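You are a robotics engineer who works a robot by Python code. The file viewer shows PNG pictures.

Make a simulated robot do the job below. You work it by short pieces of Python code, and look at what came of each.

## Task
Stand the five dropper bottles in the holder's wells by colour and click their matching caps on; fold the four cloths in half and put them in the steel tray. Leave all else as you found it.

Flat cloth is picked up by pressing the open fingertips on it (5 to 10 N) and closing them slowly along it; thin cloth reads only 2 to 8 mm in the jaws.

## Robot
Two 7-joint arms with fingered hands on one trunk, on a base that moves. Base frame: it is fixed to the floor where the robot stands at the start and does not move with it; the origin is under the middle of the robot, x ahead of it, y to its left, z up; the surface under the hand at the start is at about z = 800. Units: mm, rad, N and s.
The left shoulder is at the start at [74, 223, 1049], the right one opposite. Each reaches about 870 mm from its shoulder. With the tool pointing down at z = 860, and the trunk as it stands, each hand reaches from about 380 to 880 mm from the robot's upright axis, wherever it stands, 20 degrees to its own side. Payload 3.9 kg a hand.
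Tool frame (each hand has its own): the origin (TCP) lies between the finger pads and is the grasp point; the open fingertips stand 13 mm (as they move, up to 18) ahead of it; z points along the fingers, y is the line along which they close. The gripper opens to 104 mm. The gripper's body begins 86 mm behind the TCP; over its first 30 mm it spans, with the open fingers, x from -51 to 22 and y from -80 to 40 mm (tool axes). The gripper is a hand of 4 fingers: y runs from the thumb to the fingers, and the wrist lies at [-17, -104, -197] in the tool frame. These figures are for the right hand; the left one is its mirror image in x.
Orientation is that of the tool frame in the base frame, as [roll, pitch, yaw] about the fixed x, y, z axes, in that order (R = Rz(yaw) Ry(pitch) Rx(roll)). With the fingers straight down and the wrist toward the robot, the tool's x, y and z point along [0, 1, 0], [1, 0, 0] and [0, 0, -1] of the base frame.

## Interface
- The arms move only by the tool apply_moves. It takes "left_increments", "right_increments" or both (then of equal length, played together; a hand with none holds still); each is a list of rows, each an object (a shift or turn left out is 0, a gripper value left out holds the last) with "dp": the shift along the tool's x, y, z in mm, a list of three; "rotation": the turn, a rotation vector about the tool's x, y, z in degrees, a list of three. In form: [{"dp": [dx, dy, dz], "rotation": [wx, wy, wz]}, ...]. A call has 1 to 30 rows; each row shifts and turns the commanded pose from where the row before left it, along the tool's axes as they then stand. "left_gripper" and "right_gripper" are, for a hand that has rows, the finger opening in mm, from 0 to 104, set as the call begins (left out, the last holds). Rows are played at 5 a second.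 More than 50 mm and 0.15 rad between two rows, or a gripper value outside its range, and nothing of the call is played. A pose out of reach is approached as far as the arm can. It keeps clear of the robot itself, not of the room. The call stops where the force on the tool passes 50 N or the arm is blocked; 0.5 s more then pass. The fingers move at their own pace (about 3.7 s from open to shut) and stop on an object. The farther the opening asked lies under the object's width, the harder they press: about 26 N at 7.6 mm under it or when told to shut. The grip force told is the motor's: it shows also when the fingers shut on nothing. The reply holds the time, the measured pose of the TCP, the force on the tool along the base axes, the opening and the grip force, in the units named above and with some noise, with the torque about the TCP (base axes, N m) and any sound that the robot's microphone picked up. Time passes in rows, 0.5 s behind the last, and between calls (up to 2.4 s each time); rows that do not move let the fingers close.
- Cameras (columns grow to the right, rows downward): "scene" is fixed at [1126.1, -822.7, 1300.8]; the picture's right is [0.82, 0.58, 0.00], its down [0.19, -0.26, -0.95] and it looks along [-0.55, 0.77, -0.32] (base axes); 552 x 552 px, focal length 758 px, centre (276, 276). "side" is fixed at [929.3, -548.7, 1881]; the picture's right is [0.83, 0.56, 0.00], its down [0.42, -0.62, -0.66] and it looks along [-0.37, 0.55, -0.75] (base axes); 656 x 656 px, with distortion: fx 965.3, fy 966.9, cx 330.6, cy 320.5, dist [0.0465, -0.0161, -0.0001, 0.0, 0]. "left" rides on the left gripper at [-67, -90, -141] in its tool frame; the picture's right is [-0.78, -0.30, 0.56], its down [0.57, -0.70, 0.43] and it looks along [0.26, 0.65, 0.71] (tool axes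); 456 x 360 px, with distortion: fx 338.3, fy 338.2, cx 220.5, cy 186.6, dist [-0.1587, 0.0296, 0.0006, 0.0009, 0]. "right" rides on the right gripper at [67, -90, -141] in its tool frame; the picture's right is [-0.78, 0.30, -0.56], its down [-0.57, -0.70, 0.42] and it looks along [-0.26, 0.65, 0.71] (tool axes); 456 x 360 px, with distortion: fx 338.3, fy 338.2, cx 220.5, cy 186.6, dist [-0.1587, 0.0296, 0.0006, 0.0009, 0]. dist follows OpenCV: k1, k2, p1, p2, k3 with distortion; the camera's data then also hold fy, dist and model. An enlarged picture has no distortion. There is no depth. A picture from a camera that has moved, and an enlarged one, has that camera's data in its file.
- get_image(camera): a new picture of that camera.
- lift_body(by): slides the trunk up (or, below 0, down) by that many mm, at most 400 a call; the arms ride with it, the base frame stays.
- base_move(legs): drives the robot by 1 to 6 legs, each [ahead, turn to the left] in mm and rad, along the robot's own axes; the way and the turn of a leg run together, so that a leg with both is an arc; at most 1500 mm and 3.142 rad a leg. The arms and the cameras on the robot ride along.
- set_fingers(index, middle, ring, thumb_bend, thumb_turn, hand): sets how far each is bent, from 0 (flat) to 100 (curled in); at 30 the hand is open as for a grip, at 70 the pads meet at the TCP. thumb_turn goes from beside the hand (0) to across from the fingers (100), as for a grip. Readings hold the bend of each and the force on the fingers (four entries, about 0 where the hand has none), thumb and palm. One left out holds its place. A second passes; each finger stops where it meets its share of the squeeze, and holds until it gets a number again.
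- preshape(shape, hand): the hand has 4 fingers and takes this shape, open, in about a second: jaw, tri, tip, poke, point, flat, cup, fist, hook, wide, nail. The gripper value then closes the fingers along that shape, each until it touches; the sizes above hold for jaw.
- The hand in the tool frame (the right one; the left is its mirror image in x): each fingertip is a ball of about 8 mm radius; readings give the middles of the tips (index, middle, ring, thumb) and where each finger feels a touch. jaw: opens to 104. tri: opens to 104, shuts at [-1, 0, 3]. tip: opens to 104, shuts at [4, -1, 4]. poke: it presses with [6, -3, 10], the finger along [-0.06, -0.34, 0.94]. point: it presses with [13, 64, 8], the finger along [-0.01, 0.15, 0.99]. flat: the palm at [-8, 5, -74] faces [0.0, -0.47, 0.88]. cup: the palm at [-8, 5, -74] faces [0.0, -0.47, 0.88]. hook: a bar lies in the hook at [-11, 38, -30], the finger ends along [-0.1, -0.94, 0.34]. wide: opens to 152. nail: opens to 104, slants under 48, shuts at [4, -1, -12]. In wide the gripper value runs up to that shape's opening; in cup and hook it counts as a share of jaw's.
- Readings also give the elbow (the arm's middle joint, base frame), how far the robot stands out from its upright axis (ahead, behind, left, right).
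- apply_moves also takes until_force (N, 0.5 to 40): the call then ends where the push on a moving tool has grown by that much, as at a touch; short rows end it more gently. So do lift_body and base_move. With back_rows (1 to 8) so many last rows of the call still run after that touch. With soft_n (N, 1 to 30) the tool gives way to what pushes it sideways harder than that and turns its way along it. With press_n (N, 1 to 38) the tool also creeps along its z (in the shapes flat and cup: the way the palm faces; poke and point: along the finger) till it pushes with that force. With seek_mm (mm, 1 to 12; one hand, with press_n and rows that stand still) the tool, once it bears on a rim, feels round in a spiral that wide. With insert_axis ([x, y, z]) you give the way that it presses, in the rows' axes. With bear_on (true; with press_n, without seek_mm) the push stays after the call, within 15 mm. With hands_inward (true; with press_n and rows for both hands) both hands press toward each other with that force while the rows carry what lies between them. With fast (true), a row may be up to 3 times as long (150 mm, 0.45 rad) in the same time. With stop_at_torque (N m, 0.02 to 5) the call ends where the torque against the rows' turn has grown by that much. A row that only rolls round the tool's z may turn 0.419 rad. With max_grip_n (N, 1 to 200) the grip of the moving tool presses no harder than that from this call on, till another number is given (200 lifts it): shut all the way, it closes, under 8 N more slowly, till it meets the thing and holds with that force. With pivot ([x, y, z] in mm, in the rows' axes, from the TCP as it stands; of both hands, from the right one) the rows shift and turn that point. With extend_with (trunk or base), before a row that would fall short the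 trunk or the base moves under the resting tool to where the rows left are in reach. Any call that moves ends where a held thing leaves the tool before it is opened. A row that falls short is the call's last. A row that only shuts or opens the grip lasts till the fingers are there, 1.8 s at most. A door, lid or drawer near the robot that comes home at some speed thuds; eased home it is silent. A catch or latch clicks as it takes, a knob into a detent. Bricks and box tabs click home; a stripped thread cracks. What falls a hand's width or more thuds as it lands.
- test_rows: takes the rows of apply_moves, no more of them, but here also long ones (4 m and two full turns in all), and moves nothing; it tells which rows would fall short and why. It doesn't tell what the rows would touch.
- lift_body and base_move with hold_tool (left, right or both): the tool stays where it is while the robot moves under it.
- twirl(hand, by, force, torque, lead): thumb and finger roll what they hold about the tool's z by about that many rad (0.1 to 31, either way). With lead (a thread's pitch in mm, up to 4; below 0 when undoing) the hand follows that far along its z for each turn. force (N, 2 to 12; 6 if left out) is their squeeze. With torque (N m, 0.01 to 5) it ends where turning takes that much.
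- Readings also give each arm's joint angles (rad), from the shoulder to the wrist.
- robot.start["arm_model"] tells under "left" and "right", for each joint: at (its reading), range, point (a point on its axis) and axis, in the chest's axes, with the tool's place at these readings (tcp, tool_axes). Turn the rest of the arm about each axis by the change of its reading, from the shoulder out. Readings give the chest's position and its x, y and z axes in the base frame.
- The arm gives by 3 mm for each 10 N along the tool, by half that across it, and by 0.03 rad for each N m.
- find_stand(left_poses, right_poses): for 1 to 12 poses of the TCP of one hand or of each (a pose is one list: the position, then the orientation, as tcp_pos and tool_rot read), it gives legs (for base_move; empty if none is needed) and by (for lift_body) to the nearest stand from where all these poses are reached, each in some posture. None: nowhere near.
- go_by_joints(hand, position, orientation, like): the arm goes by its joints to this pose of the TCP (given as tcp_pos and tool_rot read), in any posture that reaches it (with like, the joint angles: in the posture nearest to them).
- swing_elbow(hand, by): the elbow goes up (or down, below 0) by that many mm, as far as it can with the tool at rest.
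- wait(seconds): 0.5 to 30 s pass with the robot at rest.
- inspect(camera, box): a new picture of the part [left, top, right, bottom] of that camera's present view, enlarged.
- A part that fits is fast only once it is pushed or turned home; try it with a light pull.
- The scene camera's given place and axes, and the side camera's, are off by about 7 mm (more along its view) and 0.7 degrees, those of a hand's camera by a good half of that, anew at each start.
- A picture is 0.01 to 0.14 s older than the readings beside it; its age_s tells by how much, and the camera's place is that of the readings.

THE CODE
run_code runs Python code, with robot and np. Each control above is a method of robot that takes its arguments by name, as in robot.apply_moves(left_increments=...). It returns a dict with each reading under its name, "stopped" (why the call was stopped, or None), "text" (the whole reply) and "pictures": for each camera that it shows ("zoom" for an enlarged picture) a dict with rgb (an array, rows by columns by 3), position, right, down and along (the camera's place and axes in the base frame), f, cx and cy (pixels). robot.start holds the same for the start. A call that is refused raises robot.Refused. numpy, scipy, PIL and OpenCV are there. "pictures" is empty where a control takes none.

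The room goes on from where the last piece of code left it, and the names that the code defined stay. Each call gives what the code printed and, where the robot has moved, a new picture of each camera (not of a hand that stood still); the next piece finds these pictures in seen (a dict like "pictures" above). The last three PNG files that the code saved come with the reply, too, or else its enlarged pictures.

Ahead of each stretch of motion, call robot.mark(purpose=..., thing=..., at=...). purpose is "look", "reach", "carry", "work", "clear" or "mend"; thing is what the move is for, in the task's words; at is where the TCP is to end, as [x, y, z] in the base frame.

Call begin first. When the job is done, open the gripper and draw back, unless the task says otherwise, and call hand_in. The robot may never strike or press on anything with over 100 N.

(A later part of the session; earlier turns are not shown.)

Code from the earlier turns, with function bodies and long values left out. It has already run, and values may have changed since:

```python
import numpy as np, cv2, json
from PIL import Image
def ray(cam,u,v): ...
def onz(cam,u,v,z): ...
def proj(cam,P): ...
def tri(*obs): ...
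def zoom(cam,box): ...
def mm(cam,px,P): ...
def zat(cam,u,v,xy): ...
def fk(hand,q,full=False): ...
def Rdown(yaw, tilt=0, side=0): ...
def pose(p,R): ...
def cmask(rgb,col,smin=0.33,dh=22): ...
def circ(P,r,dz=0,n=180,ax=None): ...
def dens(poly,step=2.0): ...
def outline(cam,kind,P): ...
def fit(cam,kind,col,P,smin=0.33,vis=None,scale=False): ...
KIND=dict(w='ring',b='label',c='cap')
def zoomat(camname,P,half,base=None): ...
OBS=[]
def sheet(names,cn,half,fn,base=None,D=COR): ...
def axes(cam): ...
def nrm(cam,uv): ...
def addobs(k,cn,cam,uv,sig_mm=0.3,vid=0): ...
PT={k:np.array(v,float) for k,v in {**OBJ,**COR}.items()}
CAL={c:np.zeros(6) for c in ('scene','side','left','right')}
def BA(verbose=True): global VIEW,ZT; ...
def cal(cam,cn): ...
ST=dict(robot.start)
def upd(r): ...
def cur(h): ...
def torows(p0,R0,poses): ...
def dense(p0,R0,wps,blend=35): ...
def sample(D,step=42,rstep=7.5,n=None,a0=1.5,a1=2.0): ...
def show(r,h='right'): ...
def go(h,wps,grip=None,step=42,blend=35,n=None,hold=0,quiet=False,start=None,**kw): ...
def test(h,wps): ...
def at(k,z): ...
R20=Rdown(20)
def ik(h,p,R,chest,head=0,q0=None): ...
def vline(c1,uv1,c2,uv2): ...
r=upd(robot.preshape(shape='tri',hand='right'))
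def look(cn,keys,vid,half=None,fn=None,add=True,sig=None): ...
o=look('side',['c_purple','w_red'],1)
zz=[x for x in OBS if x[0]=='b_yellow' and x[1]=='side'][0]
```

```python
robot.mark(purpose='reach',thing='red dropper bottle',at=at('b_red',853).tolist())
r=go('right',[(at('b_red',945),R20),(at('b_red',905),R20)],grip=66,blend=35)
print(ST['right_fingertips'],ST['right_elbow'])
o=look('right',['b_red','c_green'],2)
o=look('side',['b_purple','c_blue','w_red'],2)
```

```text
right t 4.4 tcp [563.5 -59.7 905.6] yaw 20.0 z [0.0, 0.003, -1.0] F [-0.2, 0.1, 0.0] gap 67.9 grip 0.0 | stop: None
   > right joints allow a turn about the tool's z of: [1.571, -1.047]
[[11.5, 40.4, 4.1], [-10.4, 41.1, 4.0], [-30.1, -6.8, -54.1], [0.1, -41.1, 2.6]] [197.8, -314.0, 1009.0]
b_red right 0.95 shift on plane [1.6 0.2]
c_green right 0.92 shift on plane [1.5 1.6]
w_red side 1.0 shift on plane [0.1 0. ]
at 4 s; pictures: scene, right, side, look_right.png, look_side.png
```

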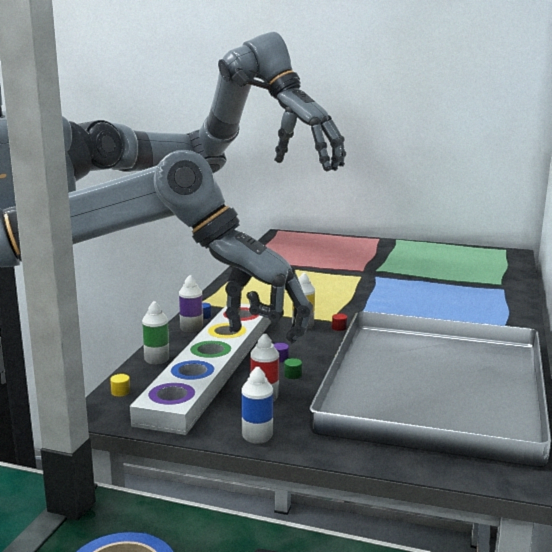

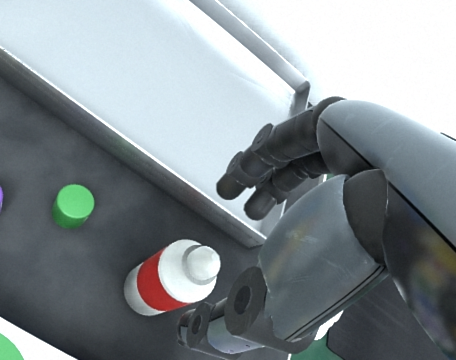

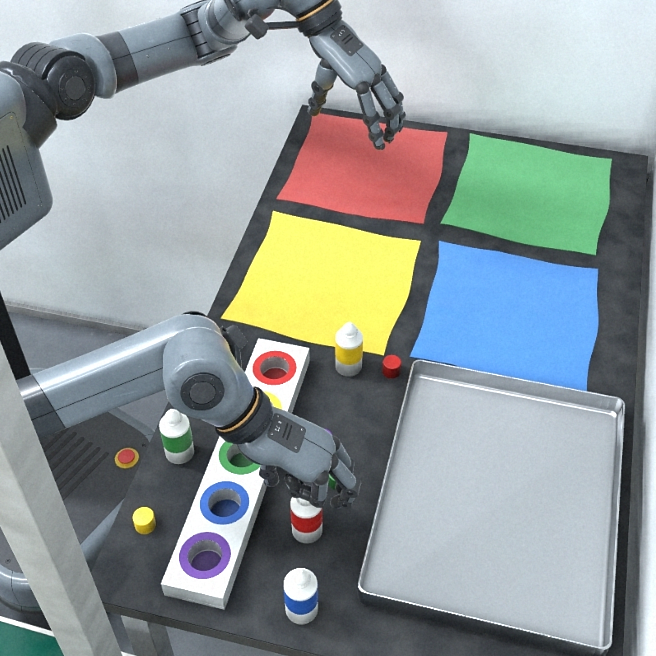

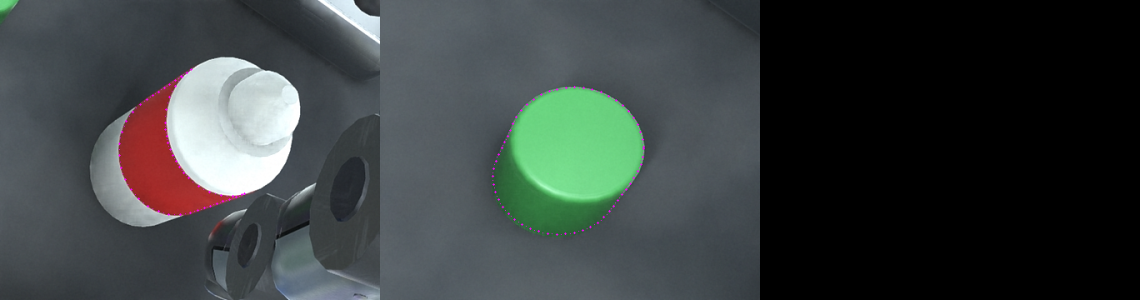

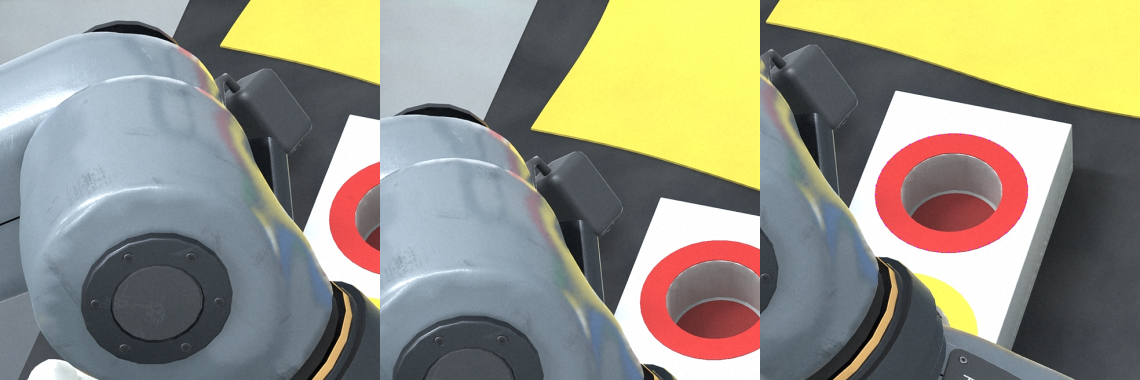

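```python
BA(0); print(PT['b_red'],ZT,np.round(CAL['right'],2).tolist())
def tipsW(h):
    p,R=cur(h); return p+np.array(ST[h+'_fingertips'])@R.T
def overlay_tips(cn,h,half,fn,center=None):
    base=cal(robot.get_image(camera=cn)['pictures'][cn],cn); T=tipsW(h)
    z=cal(zoomat(cn,cur(h)[0] if center is None else center,half,{cn:base}),cn); s=2; v=cv2.resize(z['rgb'],None,fx=s,fy=s,interpolation=cv2.INTER_CUBIC)
    v=(255*(v/255.)**0.65).astype(np.uint8)
    for t in T:
        c=(proj(z,t)[0]+0.5)*s-0.5; rr=8*z['f']/((t-z['position'])@z['along'])*s
        cv2.circle(v,(int(round(c[0])),int(round(c[1]))),int(round(rr)),(255,0,255),1)
    Image.fromarray(v).save(fn); return z
overlay_tips('scene','right',55,'t1.png'); overlay_tips('side','right',60,'t2.png'); _=overlay_tips('right','right',110,'t3.png')
```

```text
[563.4 -59.9 846.3] 799.7272898369076 [-1.68, 1.11, 2.2, -0.18, -0.04, 0.0]
at 4 s; pictures: t1.png, t2.png, t3.png
```

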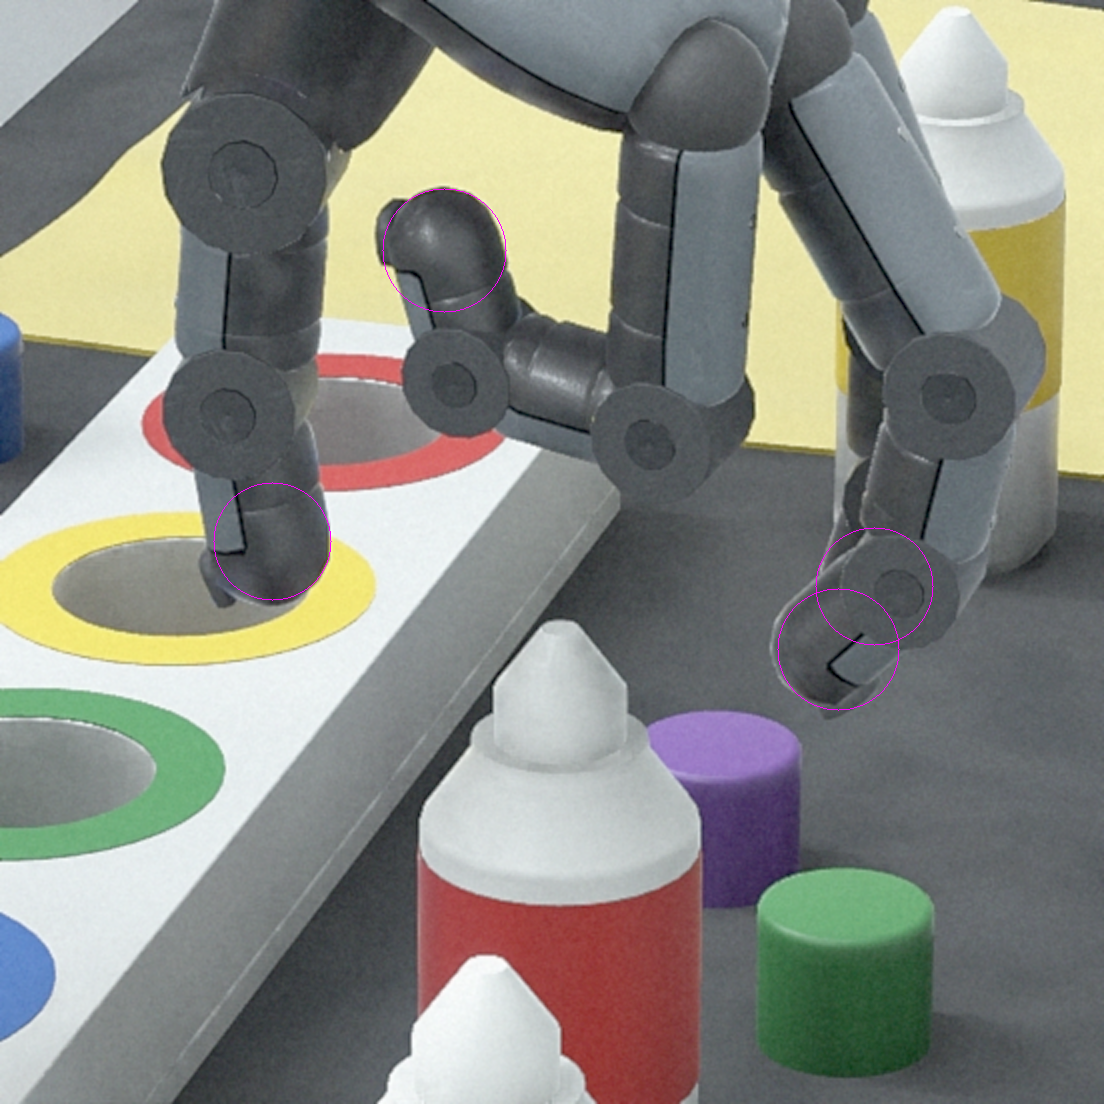

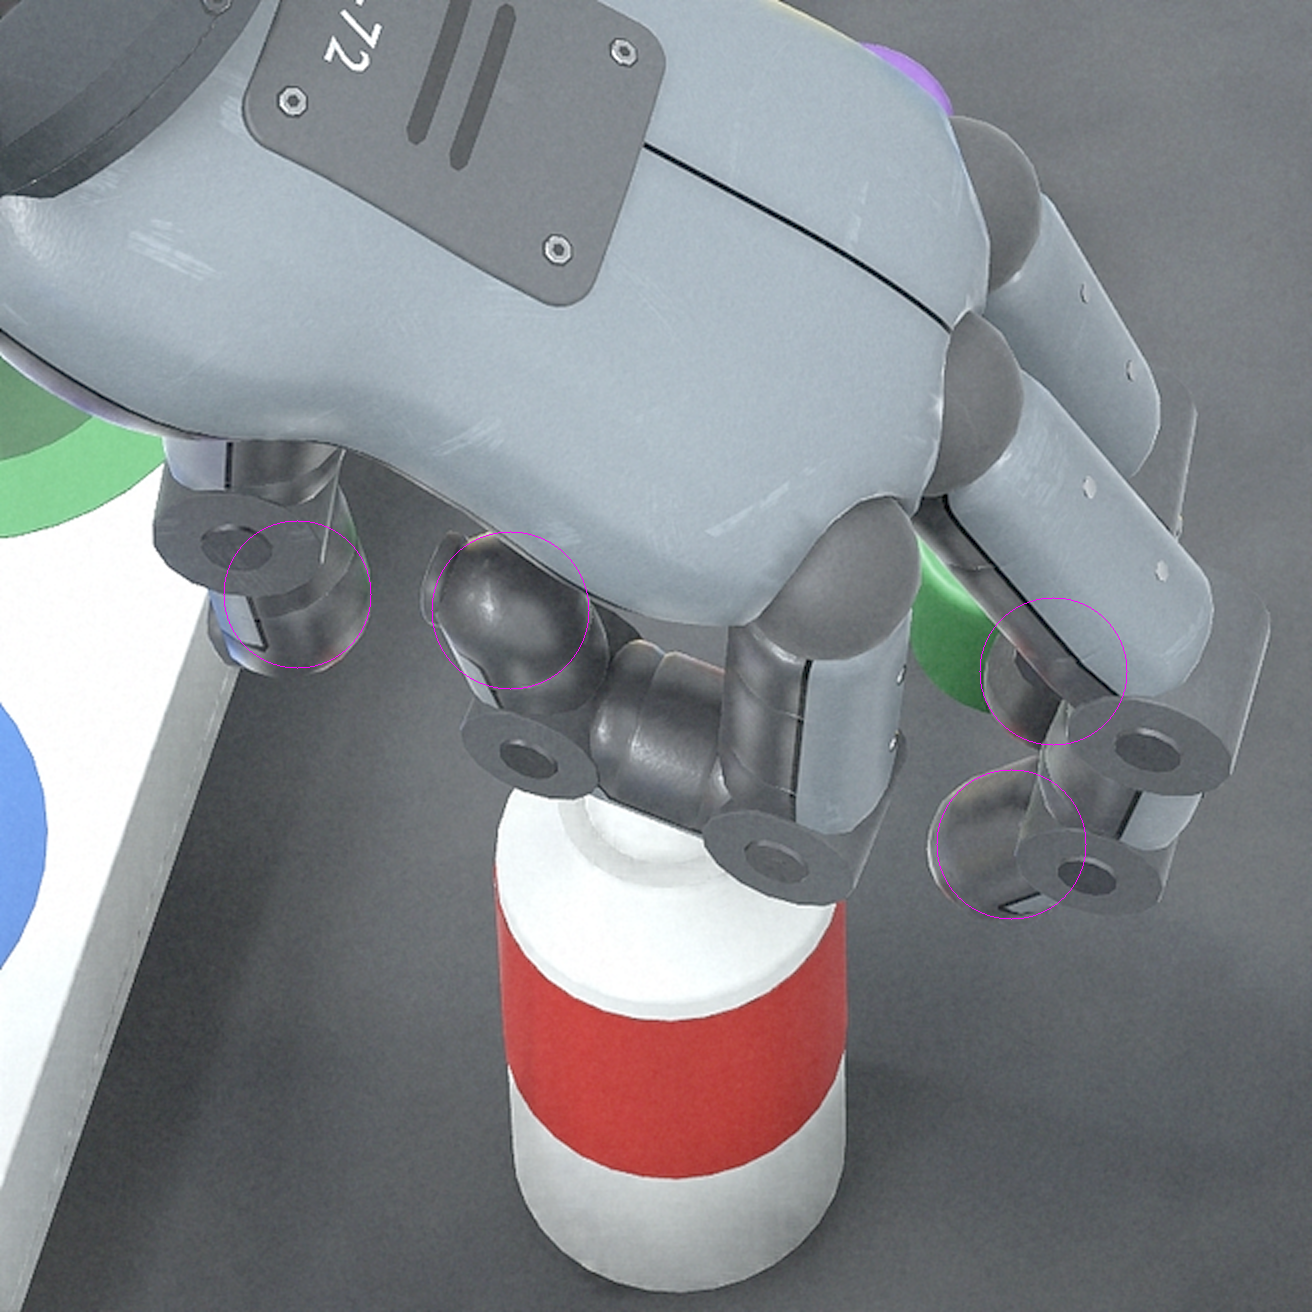

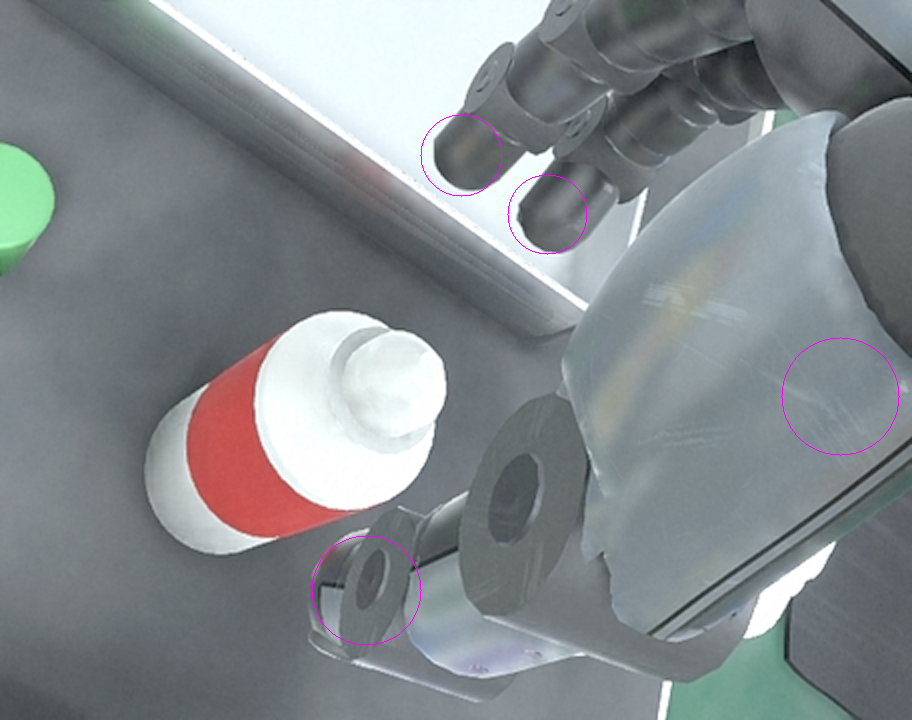

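```python
def still(h,n=1,grip=None,quiet=False,**kw):
    a={h+'_increments':[{'dp':[0,0,0]}]*n}
    if grip is not None: a[h+'_gripper']=grip
    r=upd(robot.apply_moves(**a,**kw))
    if not quiet: show(r,h)
    return r
r=go('right',[(at('b_red',854),R20)],grip=56,step=30)
r=still('right',1,grip=0,max_grip_n=10)
print(ST['right_fingertips'],ST['right_finger forces'])
```

```text
right t 5.5 tcp [564.  -60.4 852.9] yaw 19.9 z [-0.001, 0.005, -1.0] F [0.3, 0.3, 0.2] gap 55.6 grip 0.0 | stop: None
   > right joints allow a turn about the tool's z of: [1.571, -1.047]
right t 7.4 tcp [563.1 -60.4 853.6] yaw 19.9 z [-0.0, 0.005, -1.0] F [0.1, 0.1, 0.4] gap 29.0 grip 7.3 | stop: None
   > right joints allow a turn about the tool's z of: [1.571, -1.047]
[[8.8, 21.1, 4.2], [-11.3, 20.3, 3.6], [-30.5, -7.5, -58.5], [0.2, -25.8, 3.4]] [4.8, 2.2, 0.1, 0.1, 7.3, 0.1]
at 7 s; pictures: scene, right, side
```

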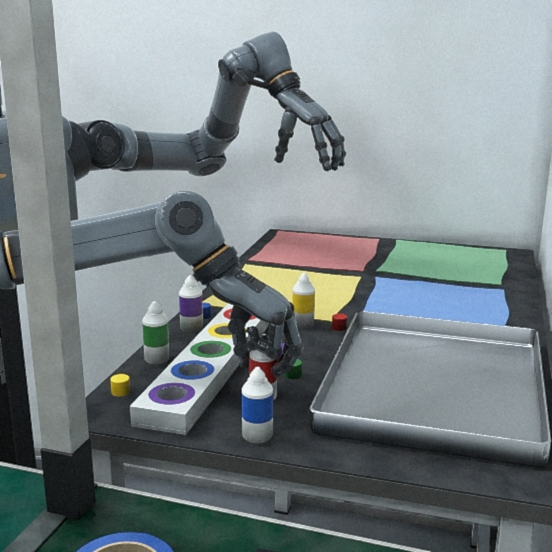

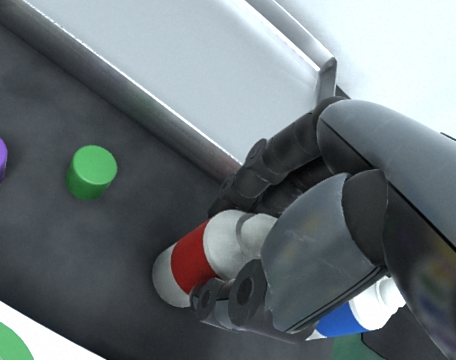

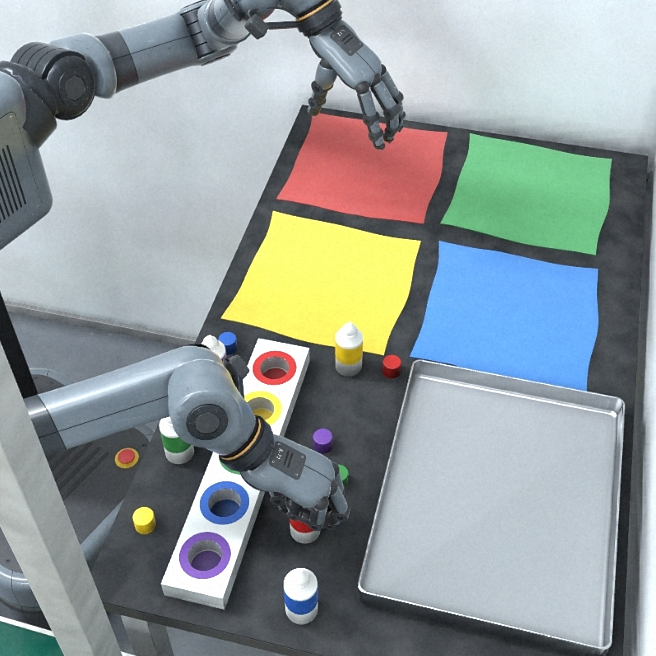

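```python
BPROF=[(16,0),(19,3),(19,64),(18.5,66),(12,76),(12,77.5),(8.5,77.6),(8.7,84),(2.5,94.5)]
def draw_bottle(z,B,ax=np.eye(3),s=2):
    v=cv2.resize(z['rgb'],None,fx=s,fy=s,interpolation=cv2.INTER_CUBIC); v=(255*(v/255.)**0.75).astype(np.uint8)
    for rr,h in [(16,0),(19,3),(19,29.5),(19,63.5),(12,77),(2.5,94.5)]:
        for p in proj(z,circ(B,rr,h,60,ax)):
            c=(p+0.5)*s-0.5; cv2.circle(v,(int(round(c[0])),int(round(c[1]))),1,(255,0,255),-1)
    return v
def zc_at(cn,P,half):
    base=cal(robot.get_image(camera=cn)['pictures'][cn],cn); return cal(zoomat(cn,P,half,{cn:base}),cn)
B=at('b_red',ZT)
o=look('side',['c_blue'],3)
Image.fromarray(draw_bottle(zc_at('scene',B+[0,0,45],46),B)).save('t1.png')
Image.fromarray(draw_bottle(zc_at('right',B+[0,0,45],75),B)).save('t2.png')
```

```text
c_blue side 0.57 shift on plane [-4.4 -5.6]
at 7 s; pictures: look_side.png, t1.png, t2.png
```

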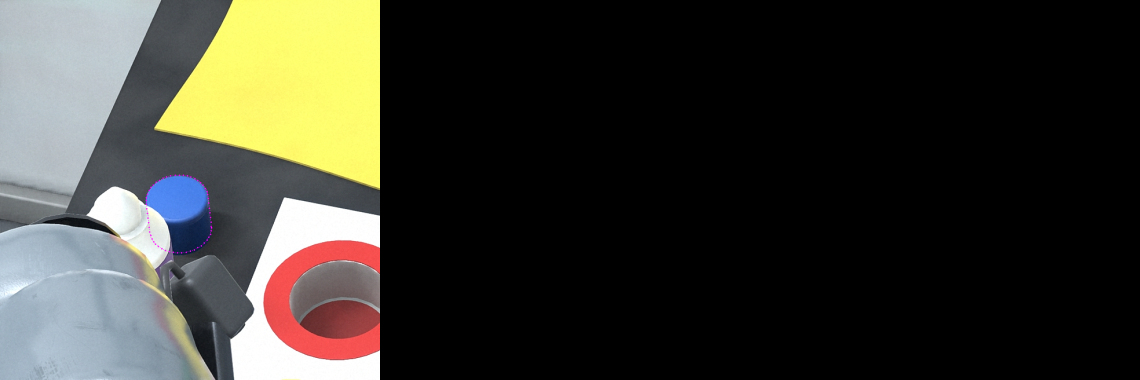

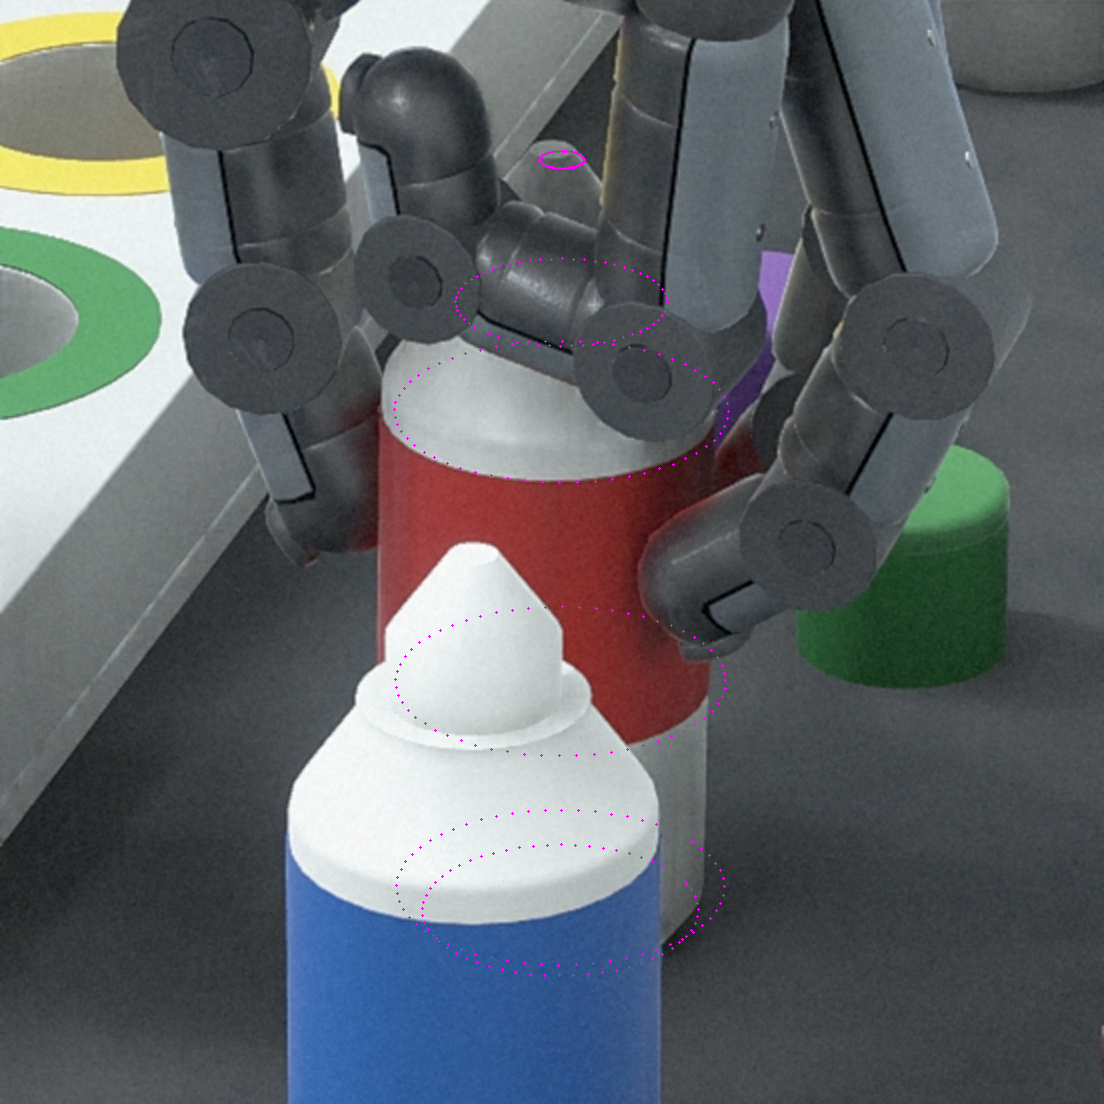

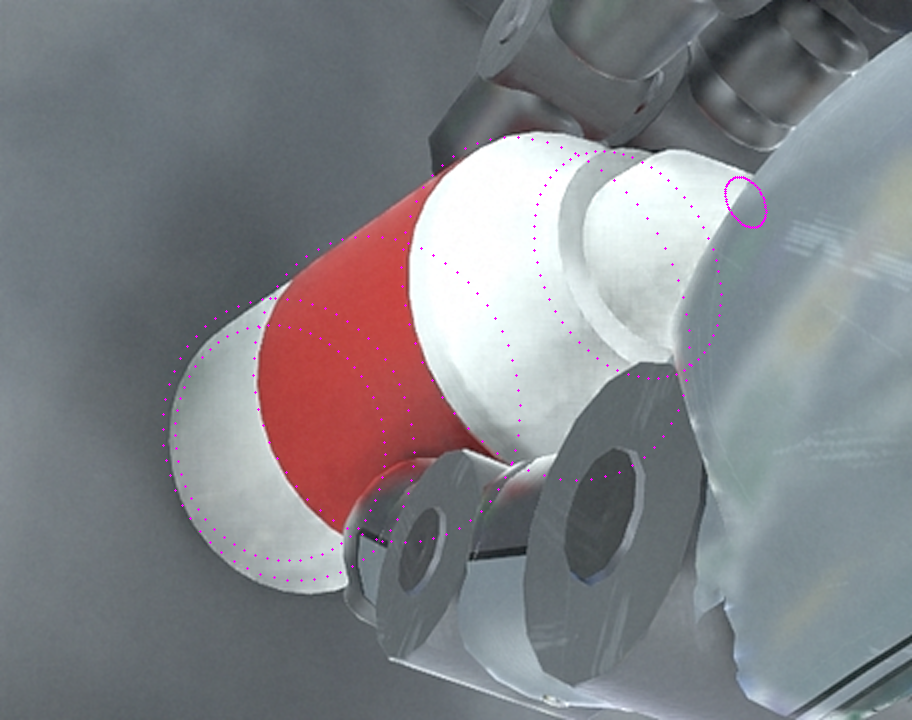

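```python
z_,f_=o['c_blue']; PT['c_blue']=onz(cal(z_,'side'),*f_['uv'],ZT+21.5); print(PT['c_blue'])
off=np.array([-0.7,-2.2,0])  # bottle foot in tool axes
def tgt(k,z,R,off): return at(k,z)-R@np.array([off[0],off[1],0])
robot.mark(purpose='carry',thing='red dropper bottle',at=tgt('w_red',858,R20,off).tolist())
p,_=cur('right')
r=go('right',[([p[0],p[1],915],R20),(tgt('w_red',915,R20,off),R20),(tgt('w_red',890,R20,off),R20)],blend=30)
def chk(k,h='right',cams=('scene','side','right'),L=53.5,off=off):
    p,R=cur(h); B=p+R@np.array([off[0],off[1],L]); ims=[]
    for cn in cams:
        z=zc_at(cn,B+[0,0,20],{'scene':46,'side':55}.get(cn,75)); v=draw_bottle(z,B)
        for q in proj(z,circ(PT[k],20.5,0,60)):
            c=(q+0.5)*2-0.5; cv2.circle(v,(int(round(c[0])),int(round(c[1]))),1,(0,255,255),-1)
        Image.fromarray(v).save(f't_{cn}.png')
    print('foot',B,'target',PT[k])
chk('w_red')
```

```text
[296.  121.  821.2]
right t 9.8 tcp [390.5 111.8 889. ] yaw 20.0 z [-0.004, -0.007, -1.0] F [0.1, 0.0, -0.8] gap 29.0 grip 9.8 | stop: None
   > right joints allow a turn about the tool's z of: [1.92, -2.269]
foot [388.4 110.  835.5] target [389.2 109.9 829.6]
at 10 s; pictures: scene, right, side, t_scene.png, t_side.png, t_right.png
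```

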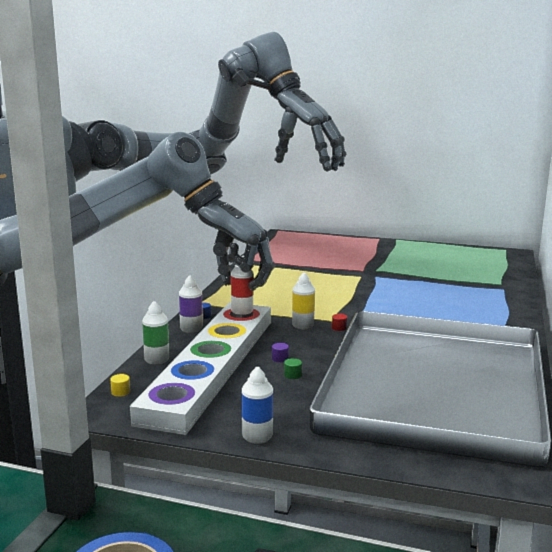

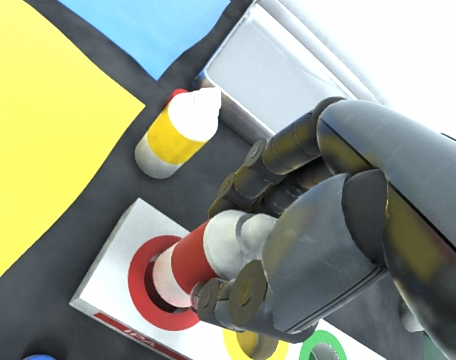

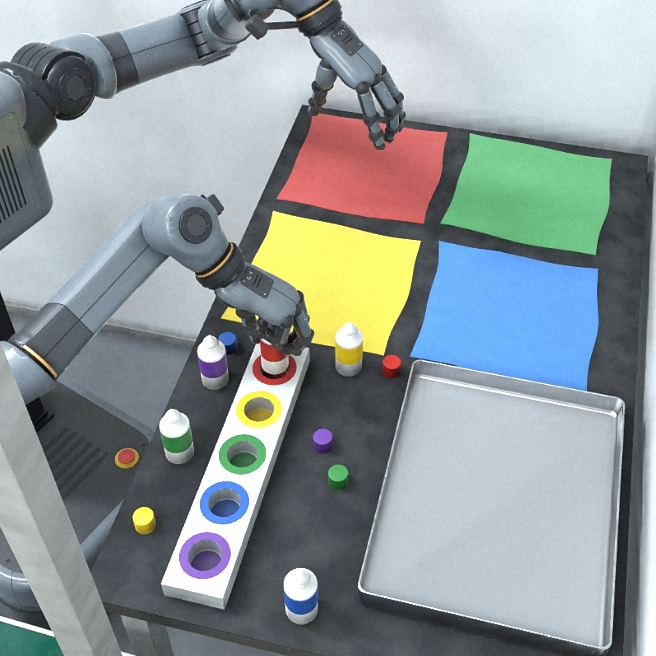

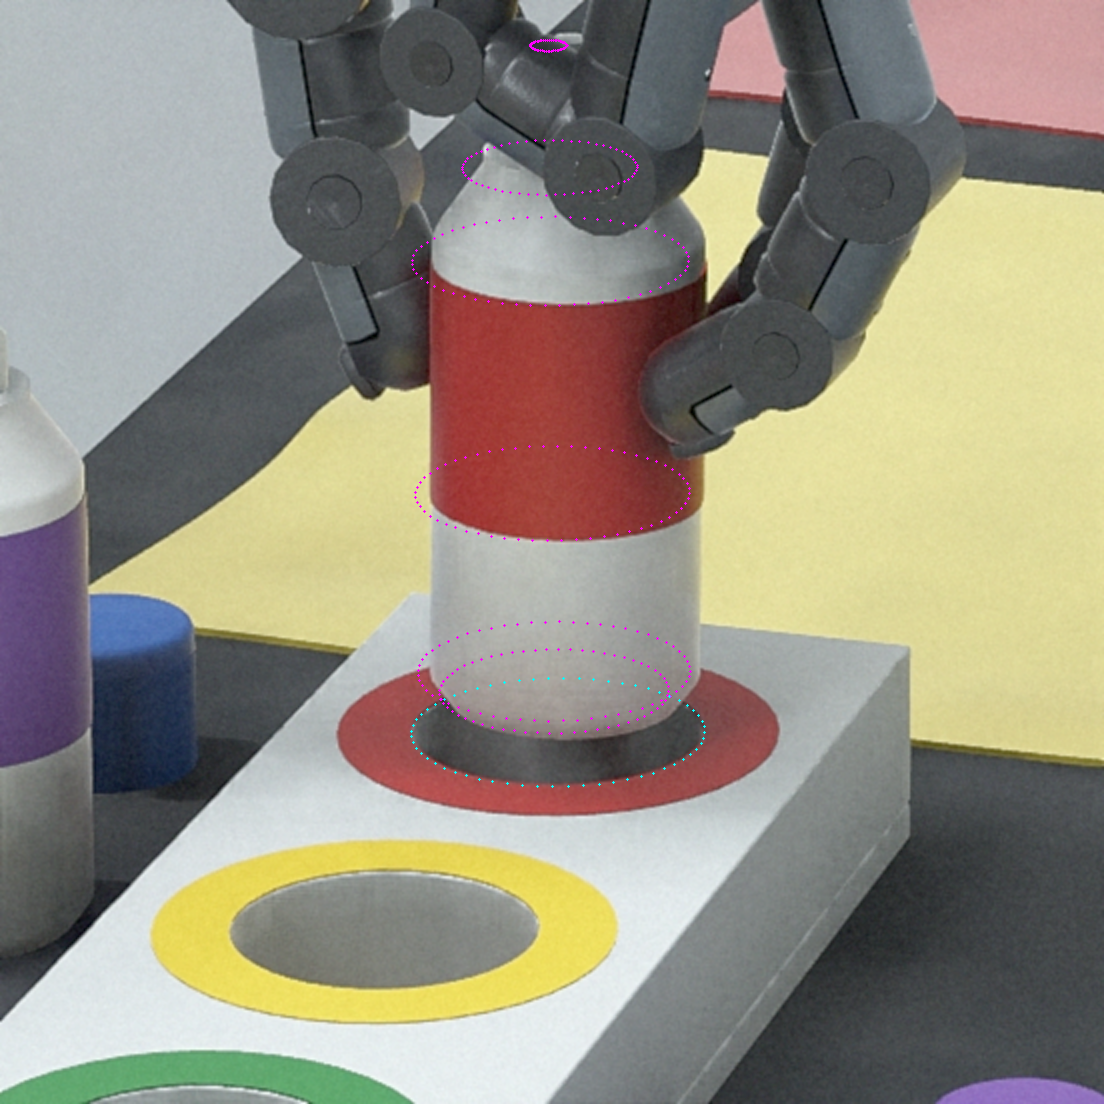

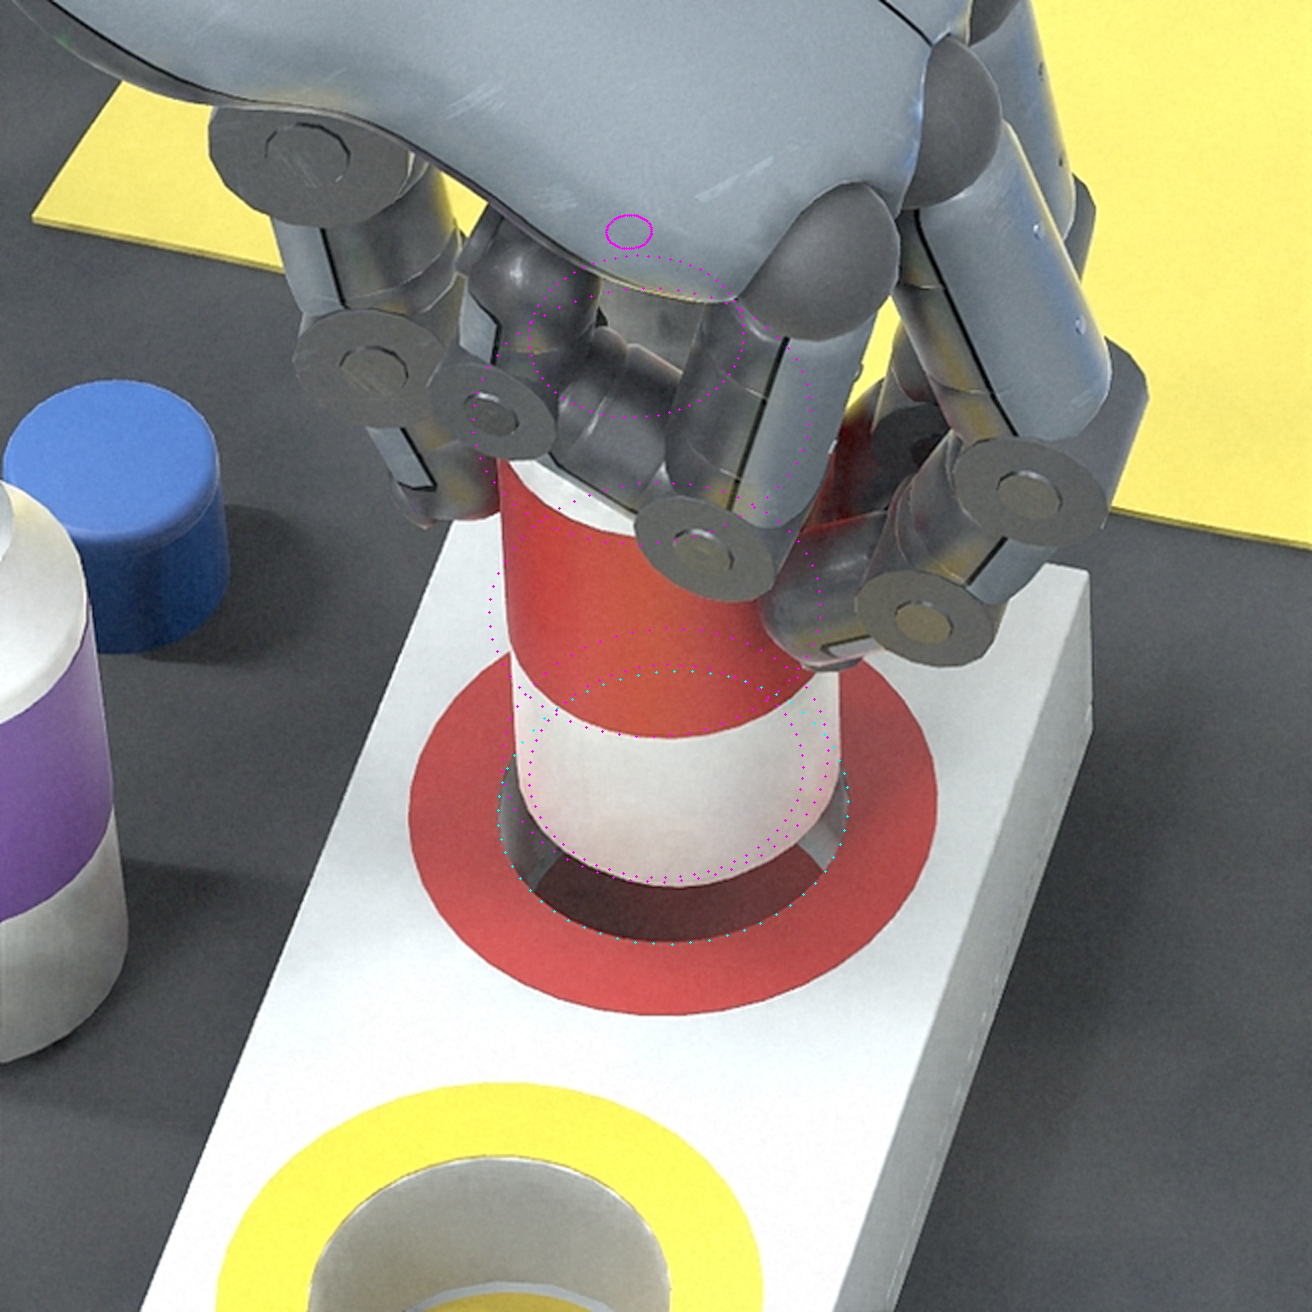

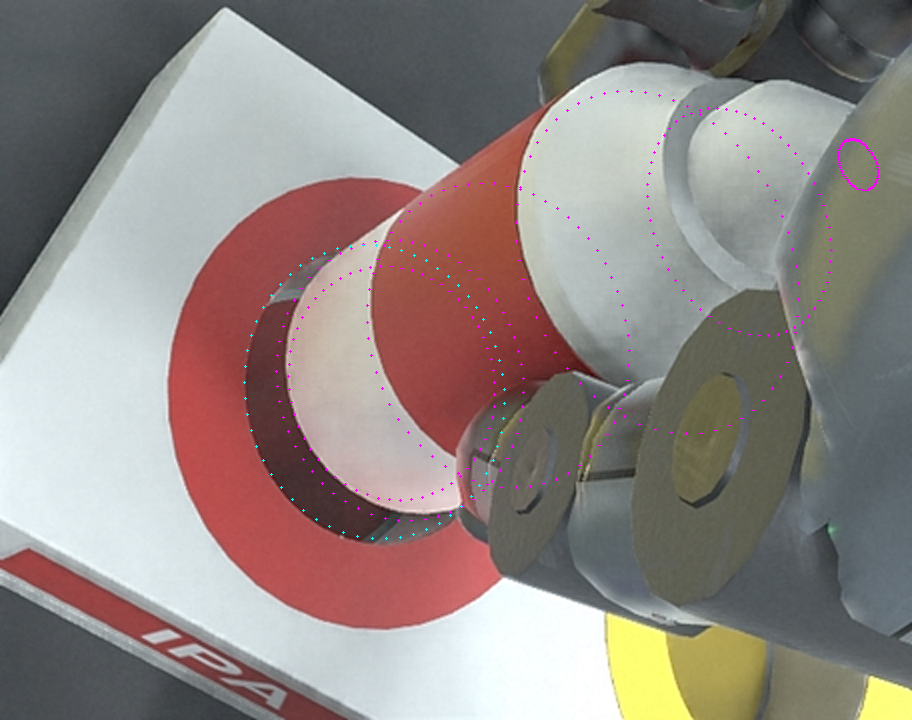

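```python
o=look('side',['b_purple','c_blue'],4)
o2=look('right',['b_yellow'],3)
p,_=cur('right'); q=p+[-0.7,-0.5,0]
r=go('right',[([q[0],q[1],880],R20),([q[0],q[1],853],R20)],step=6,blend=3,until_force=4)
print(ST['right_fingertips'],ST['right_finger forces'])
```

```text
b_purple side 0.8 shift on plane [-0.8  1.5]
c_blue side 0.59 shift on plane [-0.  -0.2]
b_yellow right 0.82 shift on plane [ 1.1 -0.4]
right t 12.0 tcp [390.5 110.5 860.3] yaw 20.0 z [0.002, -0.0, -1.0] F [0.1, -0.6, 1.5] gap 28.0 grip 9.7 | stop: stopped in row 8 (right hand): the force on the tool changed by as much as was asked; the commanded pose now lies on the row's line, as far along as the tool got
   > right joints allow a turn about the tool's z of: [1.92, -2.443]
   > stopped in row 8 (right hand): the force on the tool changed by as much as was asked; the commanded pose now lies on the row's line, as far along as the tool got
[[8.8, 21.1, 4.2], [-11.2, 20.2, 3.2], [-30.0, -4.4, -64.2], [-0.1, -26.2, 2.5]] [6.8, 3.3, 0.0, 0.0, 9.9, 0.0]
at 12 s; pictures: scene, right, side, look_side.png, look_right.png
```

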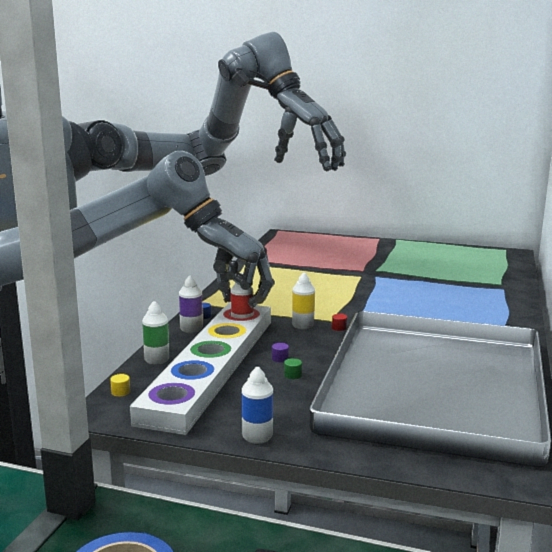

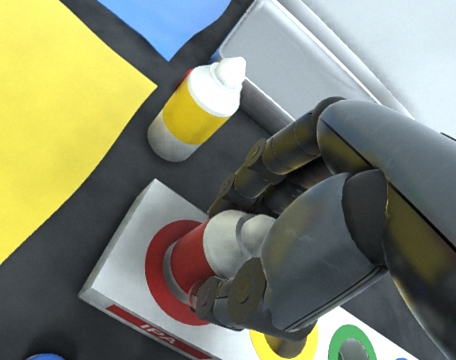

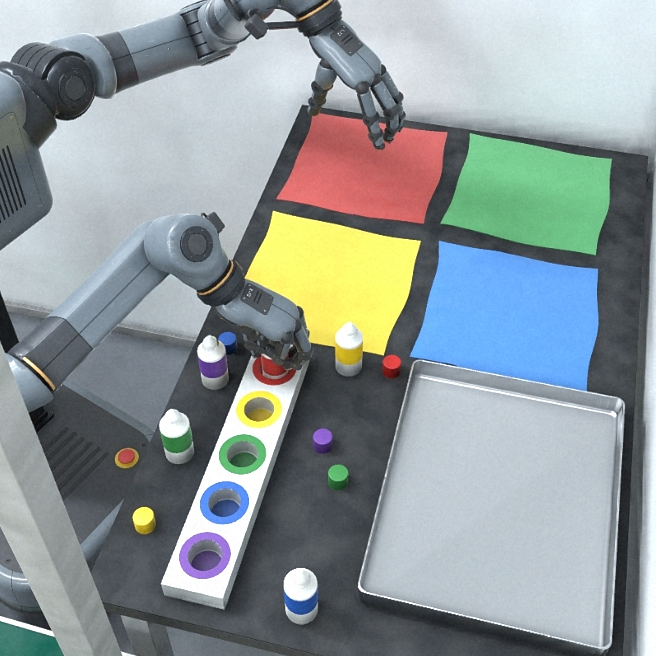

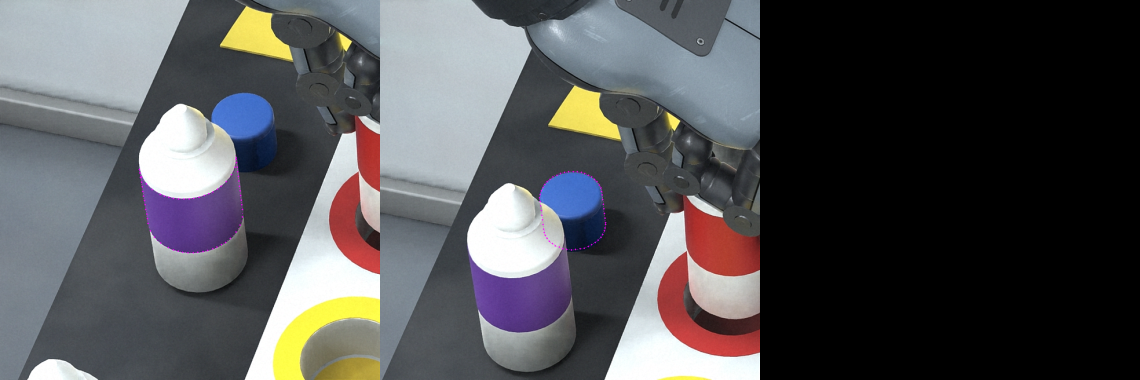

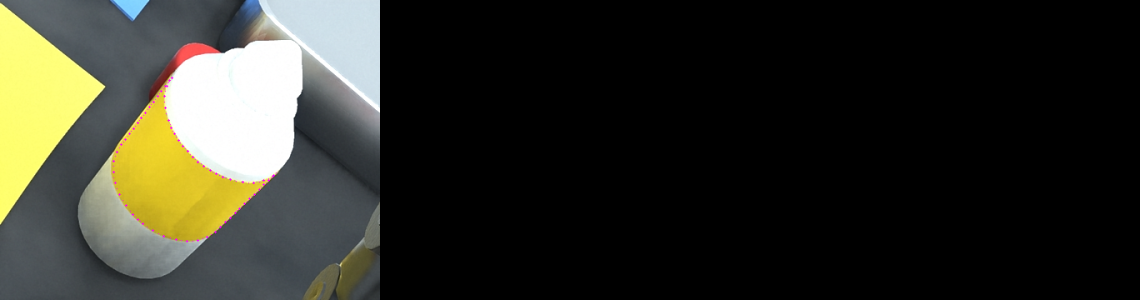

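```python
BA(0); print(PT['b_yellow'],PT['b_purple'],PT['b_green'],PT['b_blue'])
off=np.array([-0.5,-1.0,0])
def release(thing,nxt,g=56,h='right'):
    robot.mark(purpose='clear',thing=thing,at=[float(x) for x in nxt]); still(h,1,grip=g,quiet=True)
def fetch_bottle(c,R=R20,zc=930,g=56):
    p,R0=cur('right'); T=tgt('b_'+c,854,R,off)
    robot.mark(purpose='reach',thing=c+' dropper bottle',at=T.tolist())
    go('right',[([p[0],p[1],zc],R0),([T[0],T[1],zc],R),([T[0],T[1],880],R),(T,R)],blend=22,grip=g)
    still('right',1,grip=0,max_grip_n=10); print(ST['right_fingertips'],ST['right_finger forces'])
def carry_bottle(c,R=R20,zc=915,via=[]):
    p,R0=cur('right'); T=tgt('w_'+c,890,R,off)
    robot.mark(purpose='carry',thing=c+' dropper bottle',at=[T[0],T[1],860.])
    go('right',[([p[0],p[1],zc],R0)]+via+[([T[0],T[1],zc],R),(T,R)],blend=25)
p,_=cur('right'); release('red dropper bottle',p+[0,0,70])
fetch_bottle('yellow')
if 24<ST['right_finger_gap']<34:
    p,_=cur('right')
    # pass in front of the red bottle
    carry_bottle('yellow',via=[([480,75,915],R20)])
    chk('w_yellow',off=off,cams=('scene','right'))
```

```text
[462.1 188.6 846.5] [318.6  62.6 846.4] [356.8 -60.1 846.4] [ 617.6 -148.   846.4]
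right t 15.5 tcp [462.6 189.3 854.1] yaw 20.0 z [0.003, -0.002, -1.0] F [0.1, 0.3, -0.4] gap 56.7 grip 0.0 | stop: None
   > right joints allow a turn about the tool's z of: [0.873, -1.222]
right t 17.4 tcp [462.7 189.3 853.7] yaw 19.9 z [0.003, -0.002, -1.0] F [0.0, 0.3, -0.4] gap 31.1 grip 10.0 | stop: None
   > right joints allow a turn about the tool's z of: [0.873, -1.222]
[[10.0, 20.5, 4.2], [-11.1, 20.7, 4.5], [-29.6, -7.0, -59.5], [-1.2, -25.7, 2.8]] [5.2, 4.0, 0.0, 0.0, 9.3, 0.1]
right t 19.5 tcp [415.9  41.1 889.7] yaw 20.3 z [0.002, 0.003, -1.0] F [0.2, 0.0, -0.8] gap 30.1 grip 9.8 | stop: None
   > right joints allow a turn about the tool's z of: [2.443, -2.443]
foot [415.2  40.4 836.2] target [414.8  40.4 829.9]
at 19 s; pictures: scene, right, side, t_scene.png, t_right.png
```

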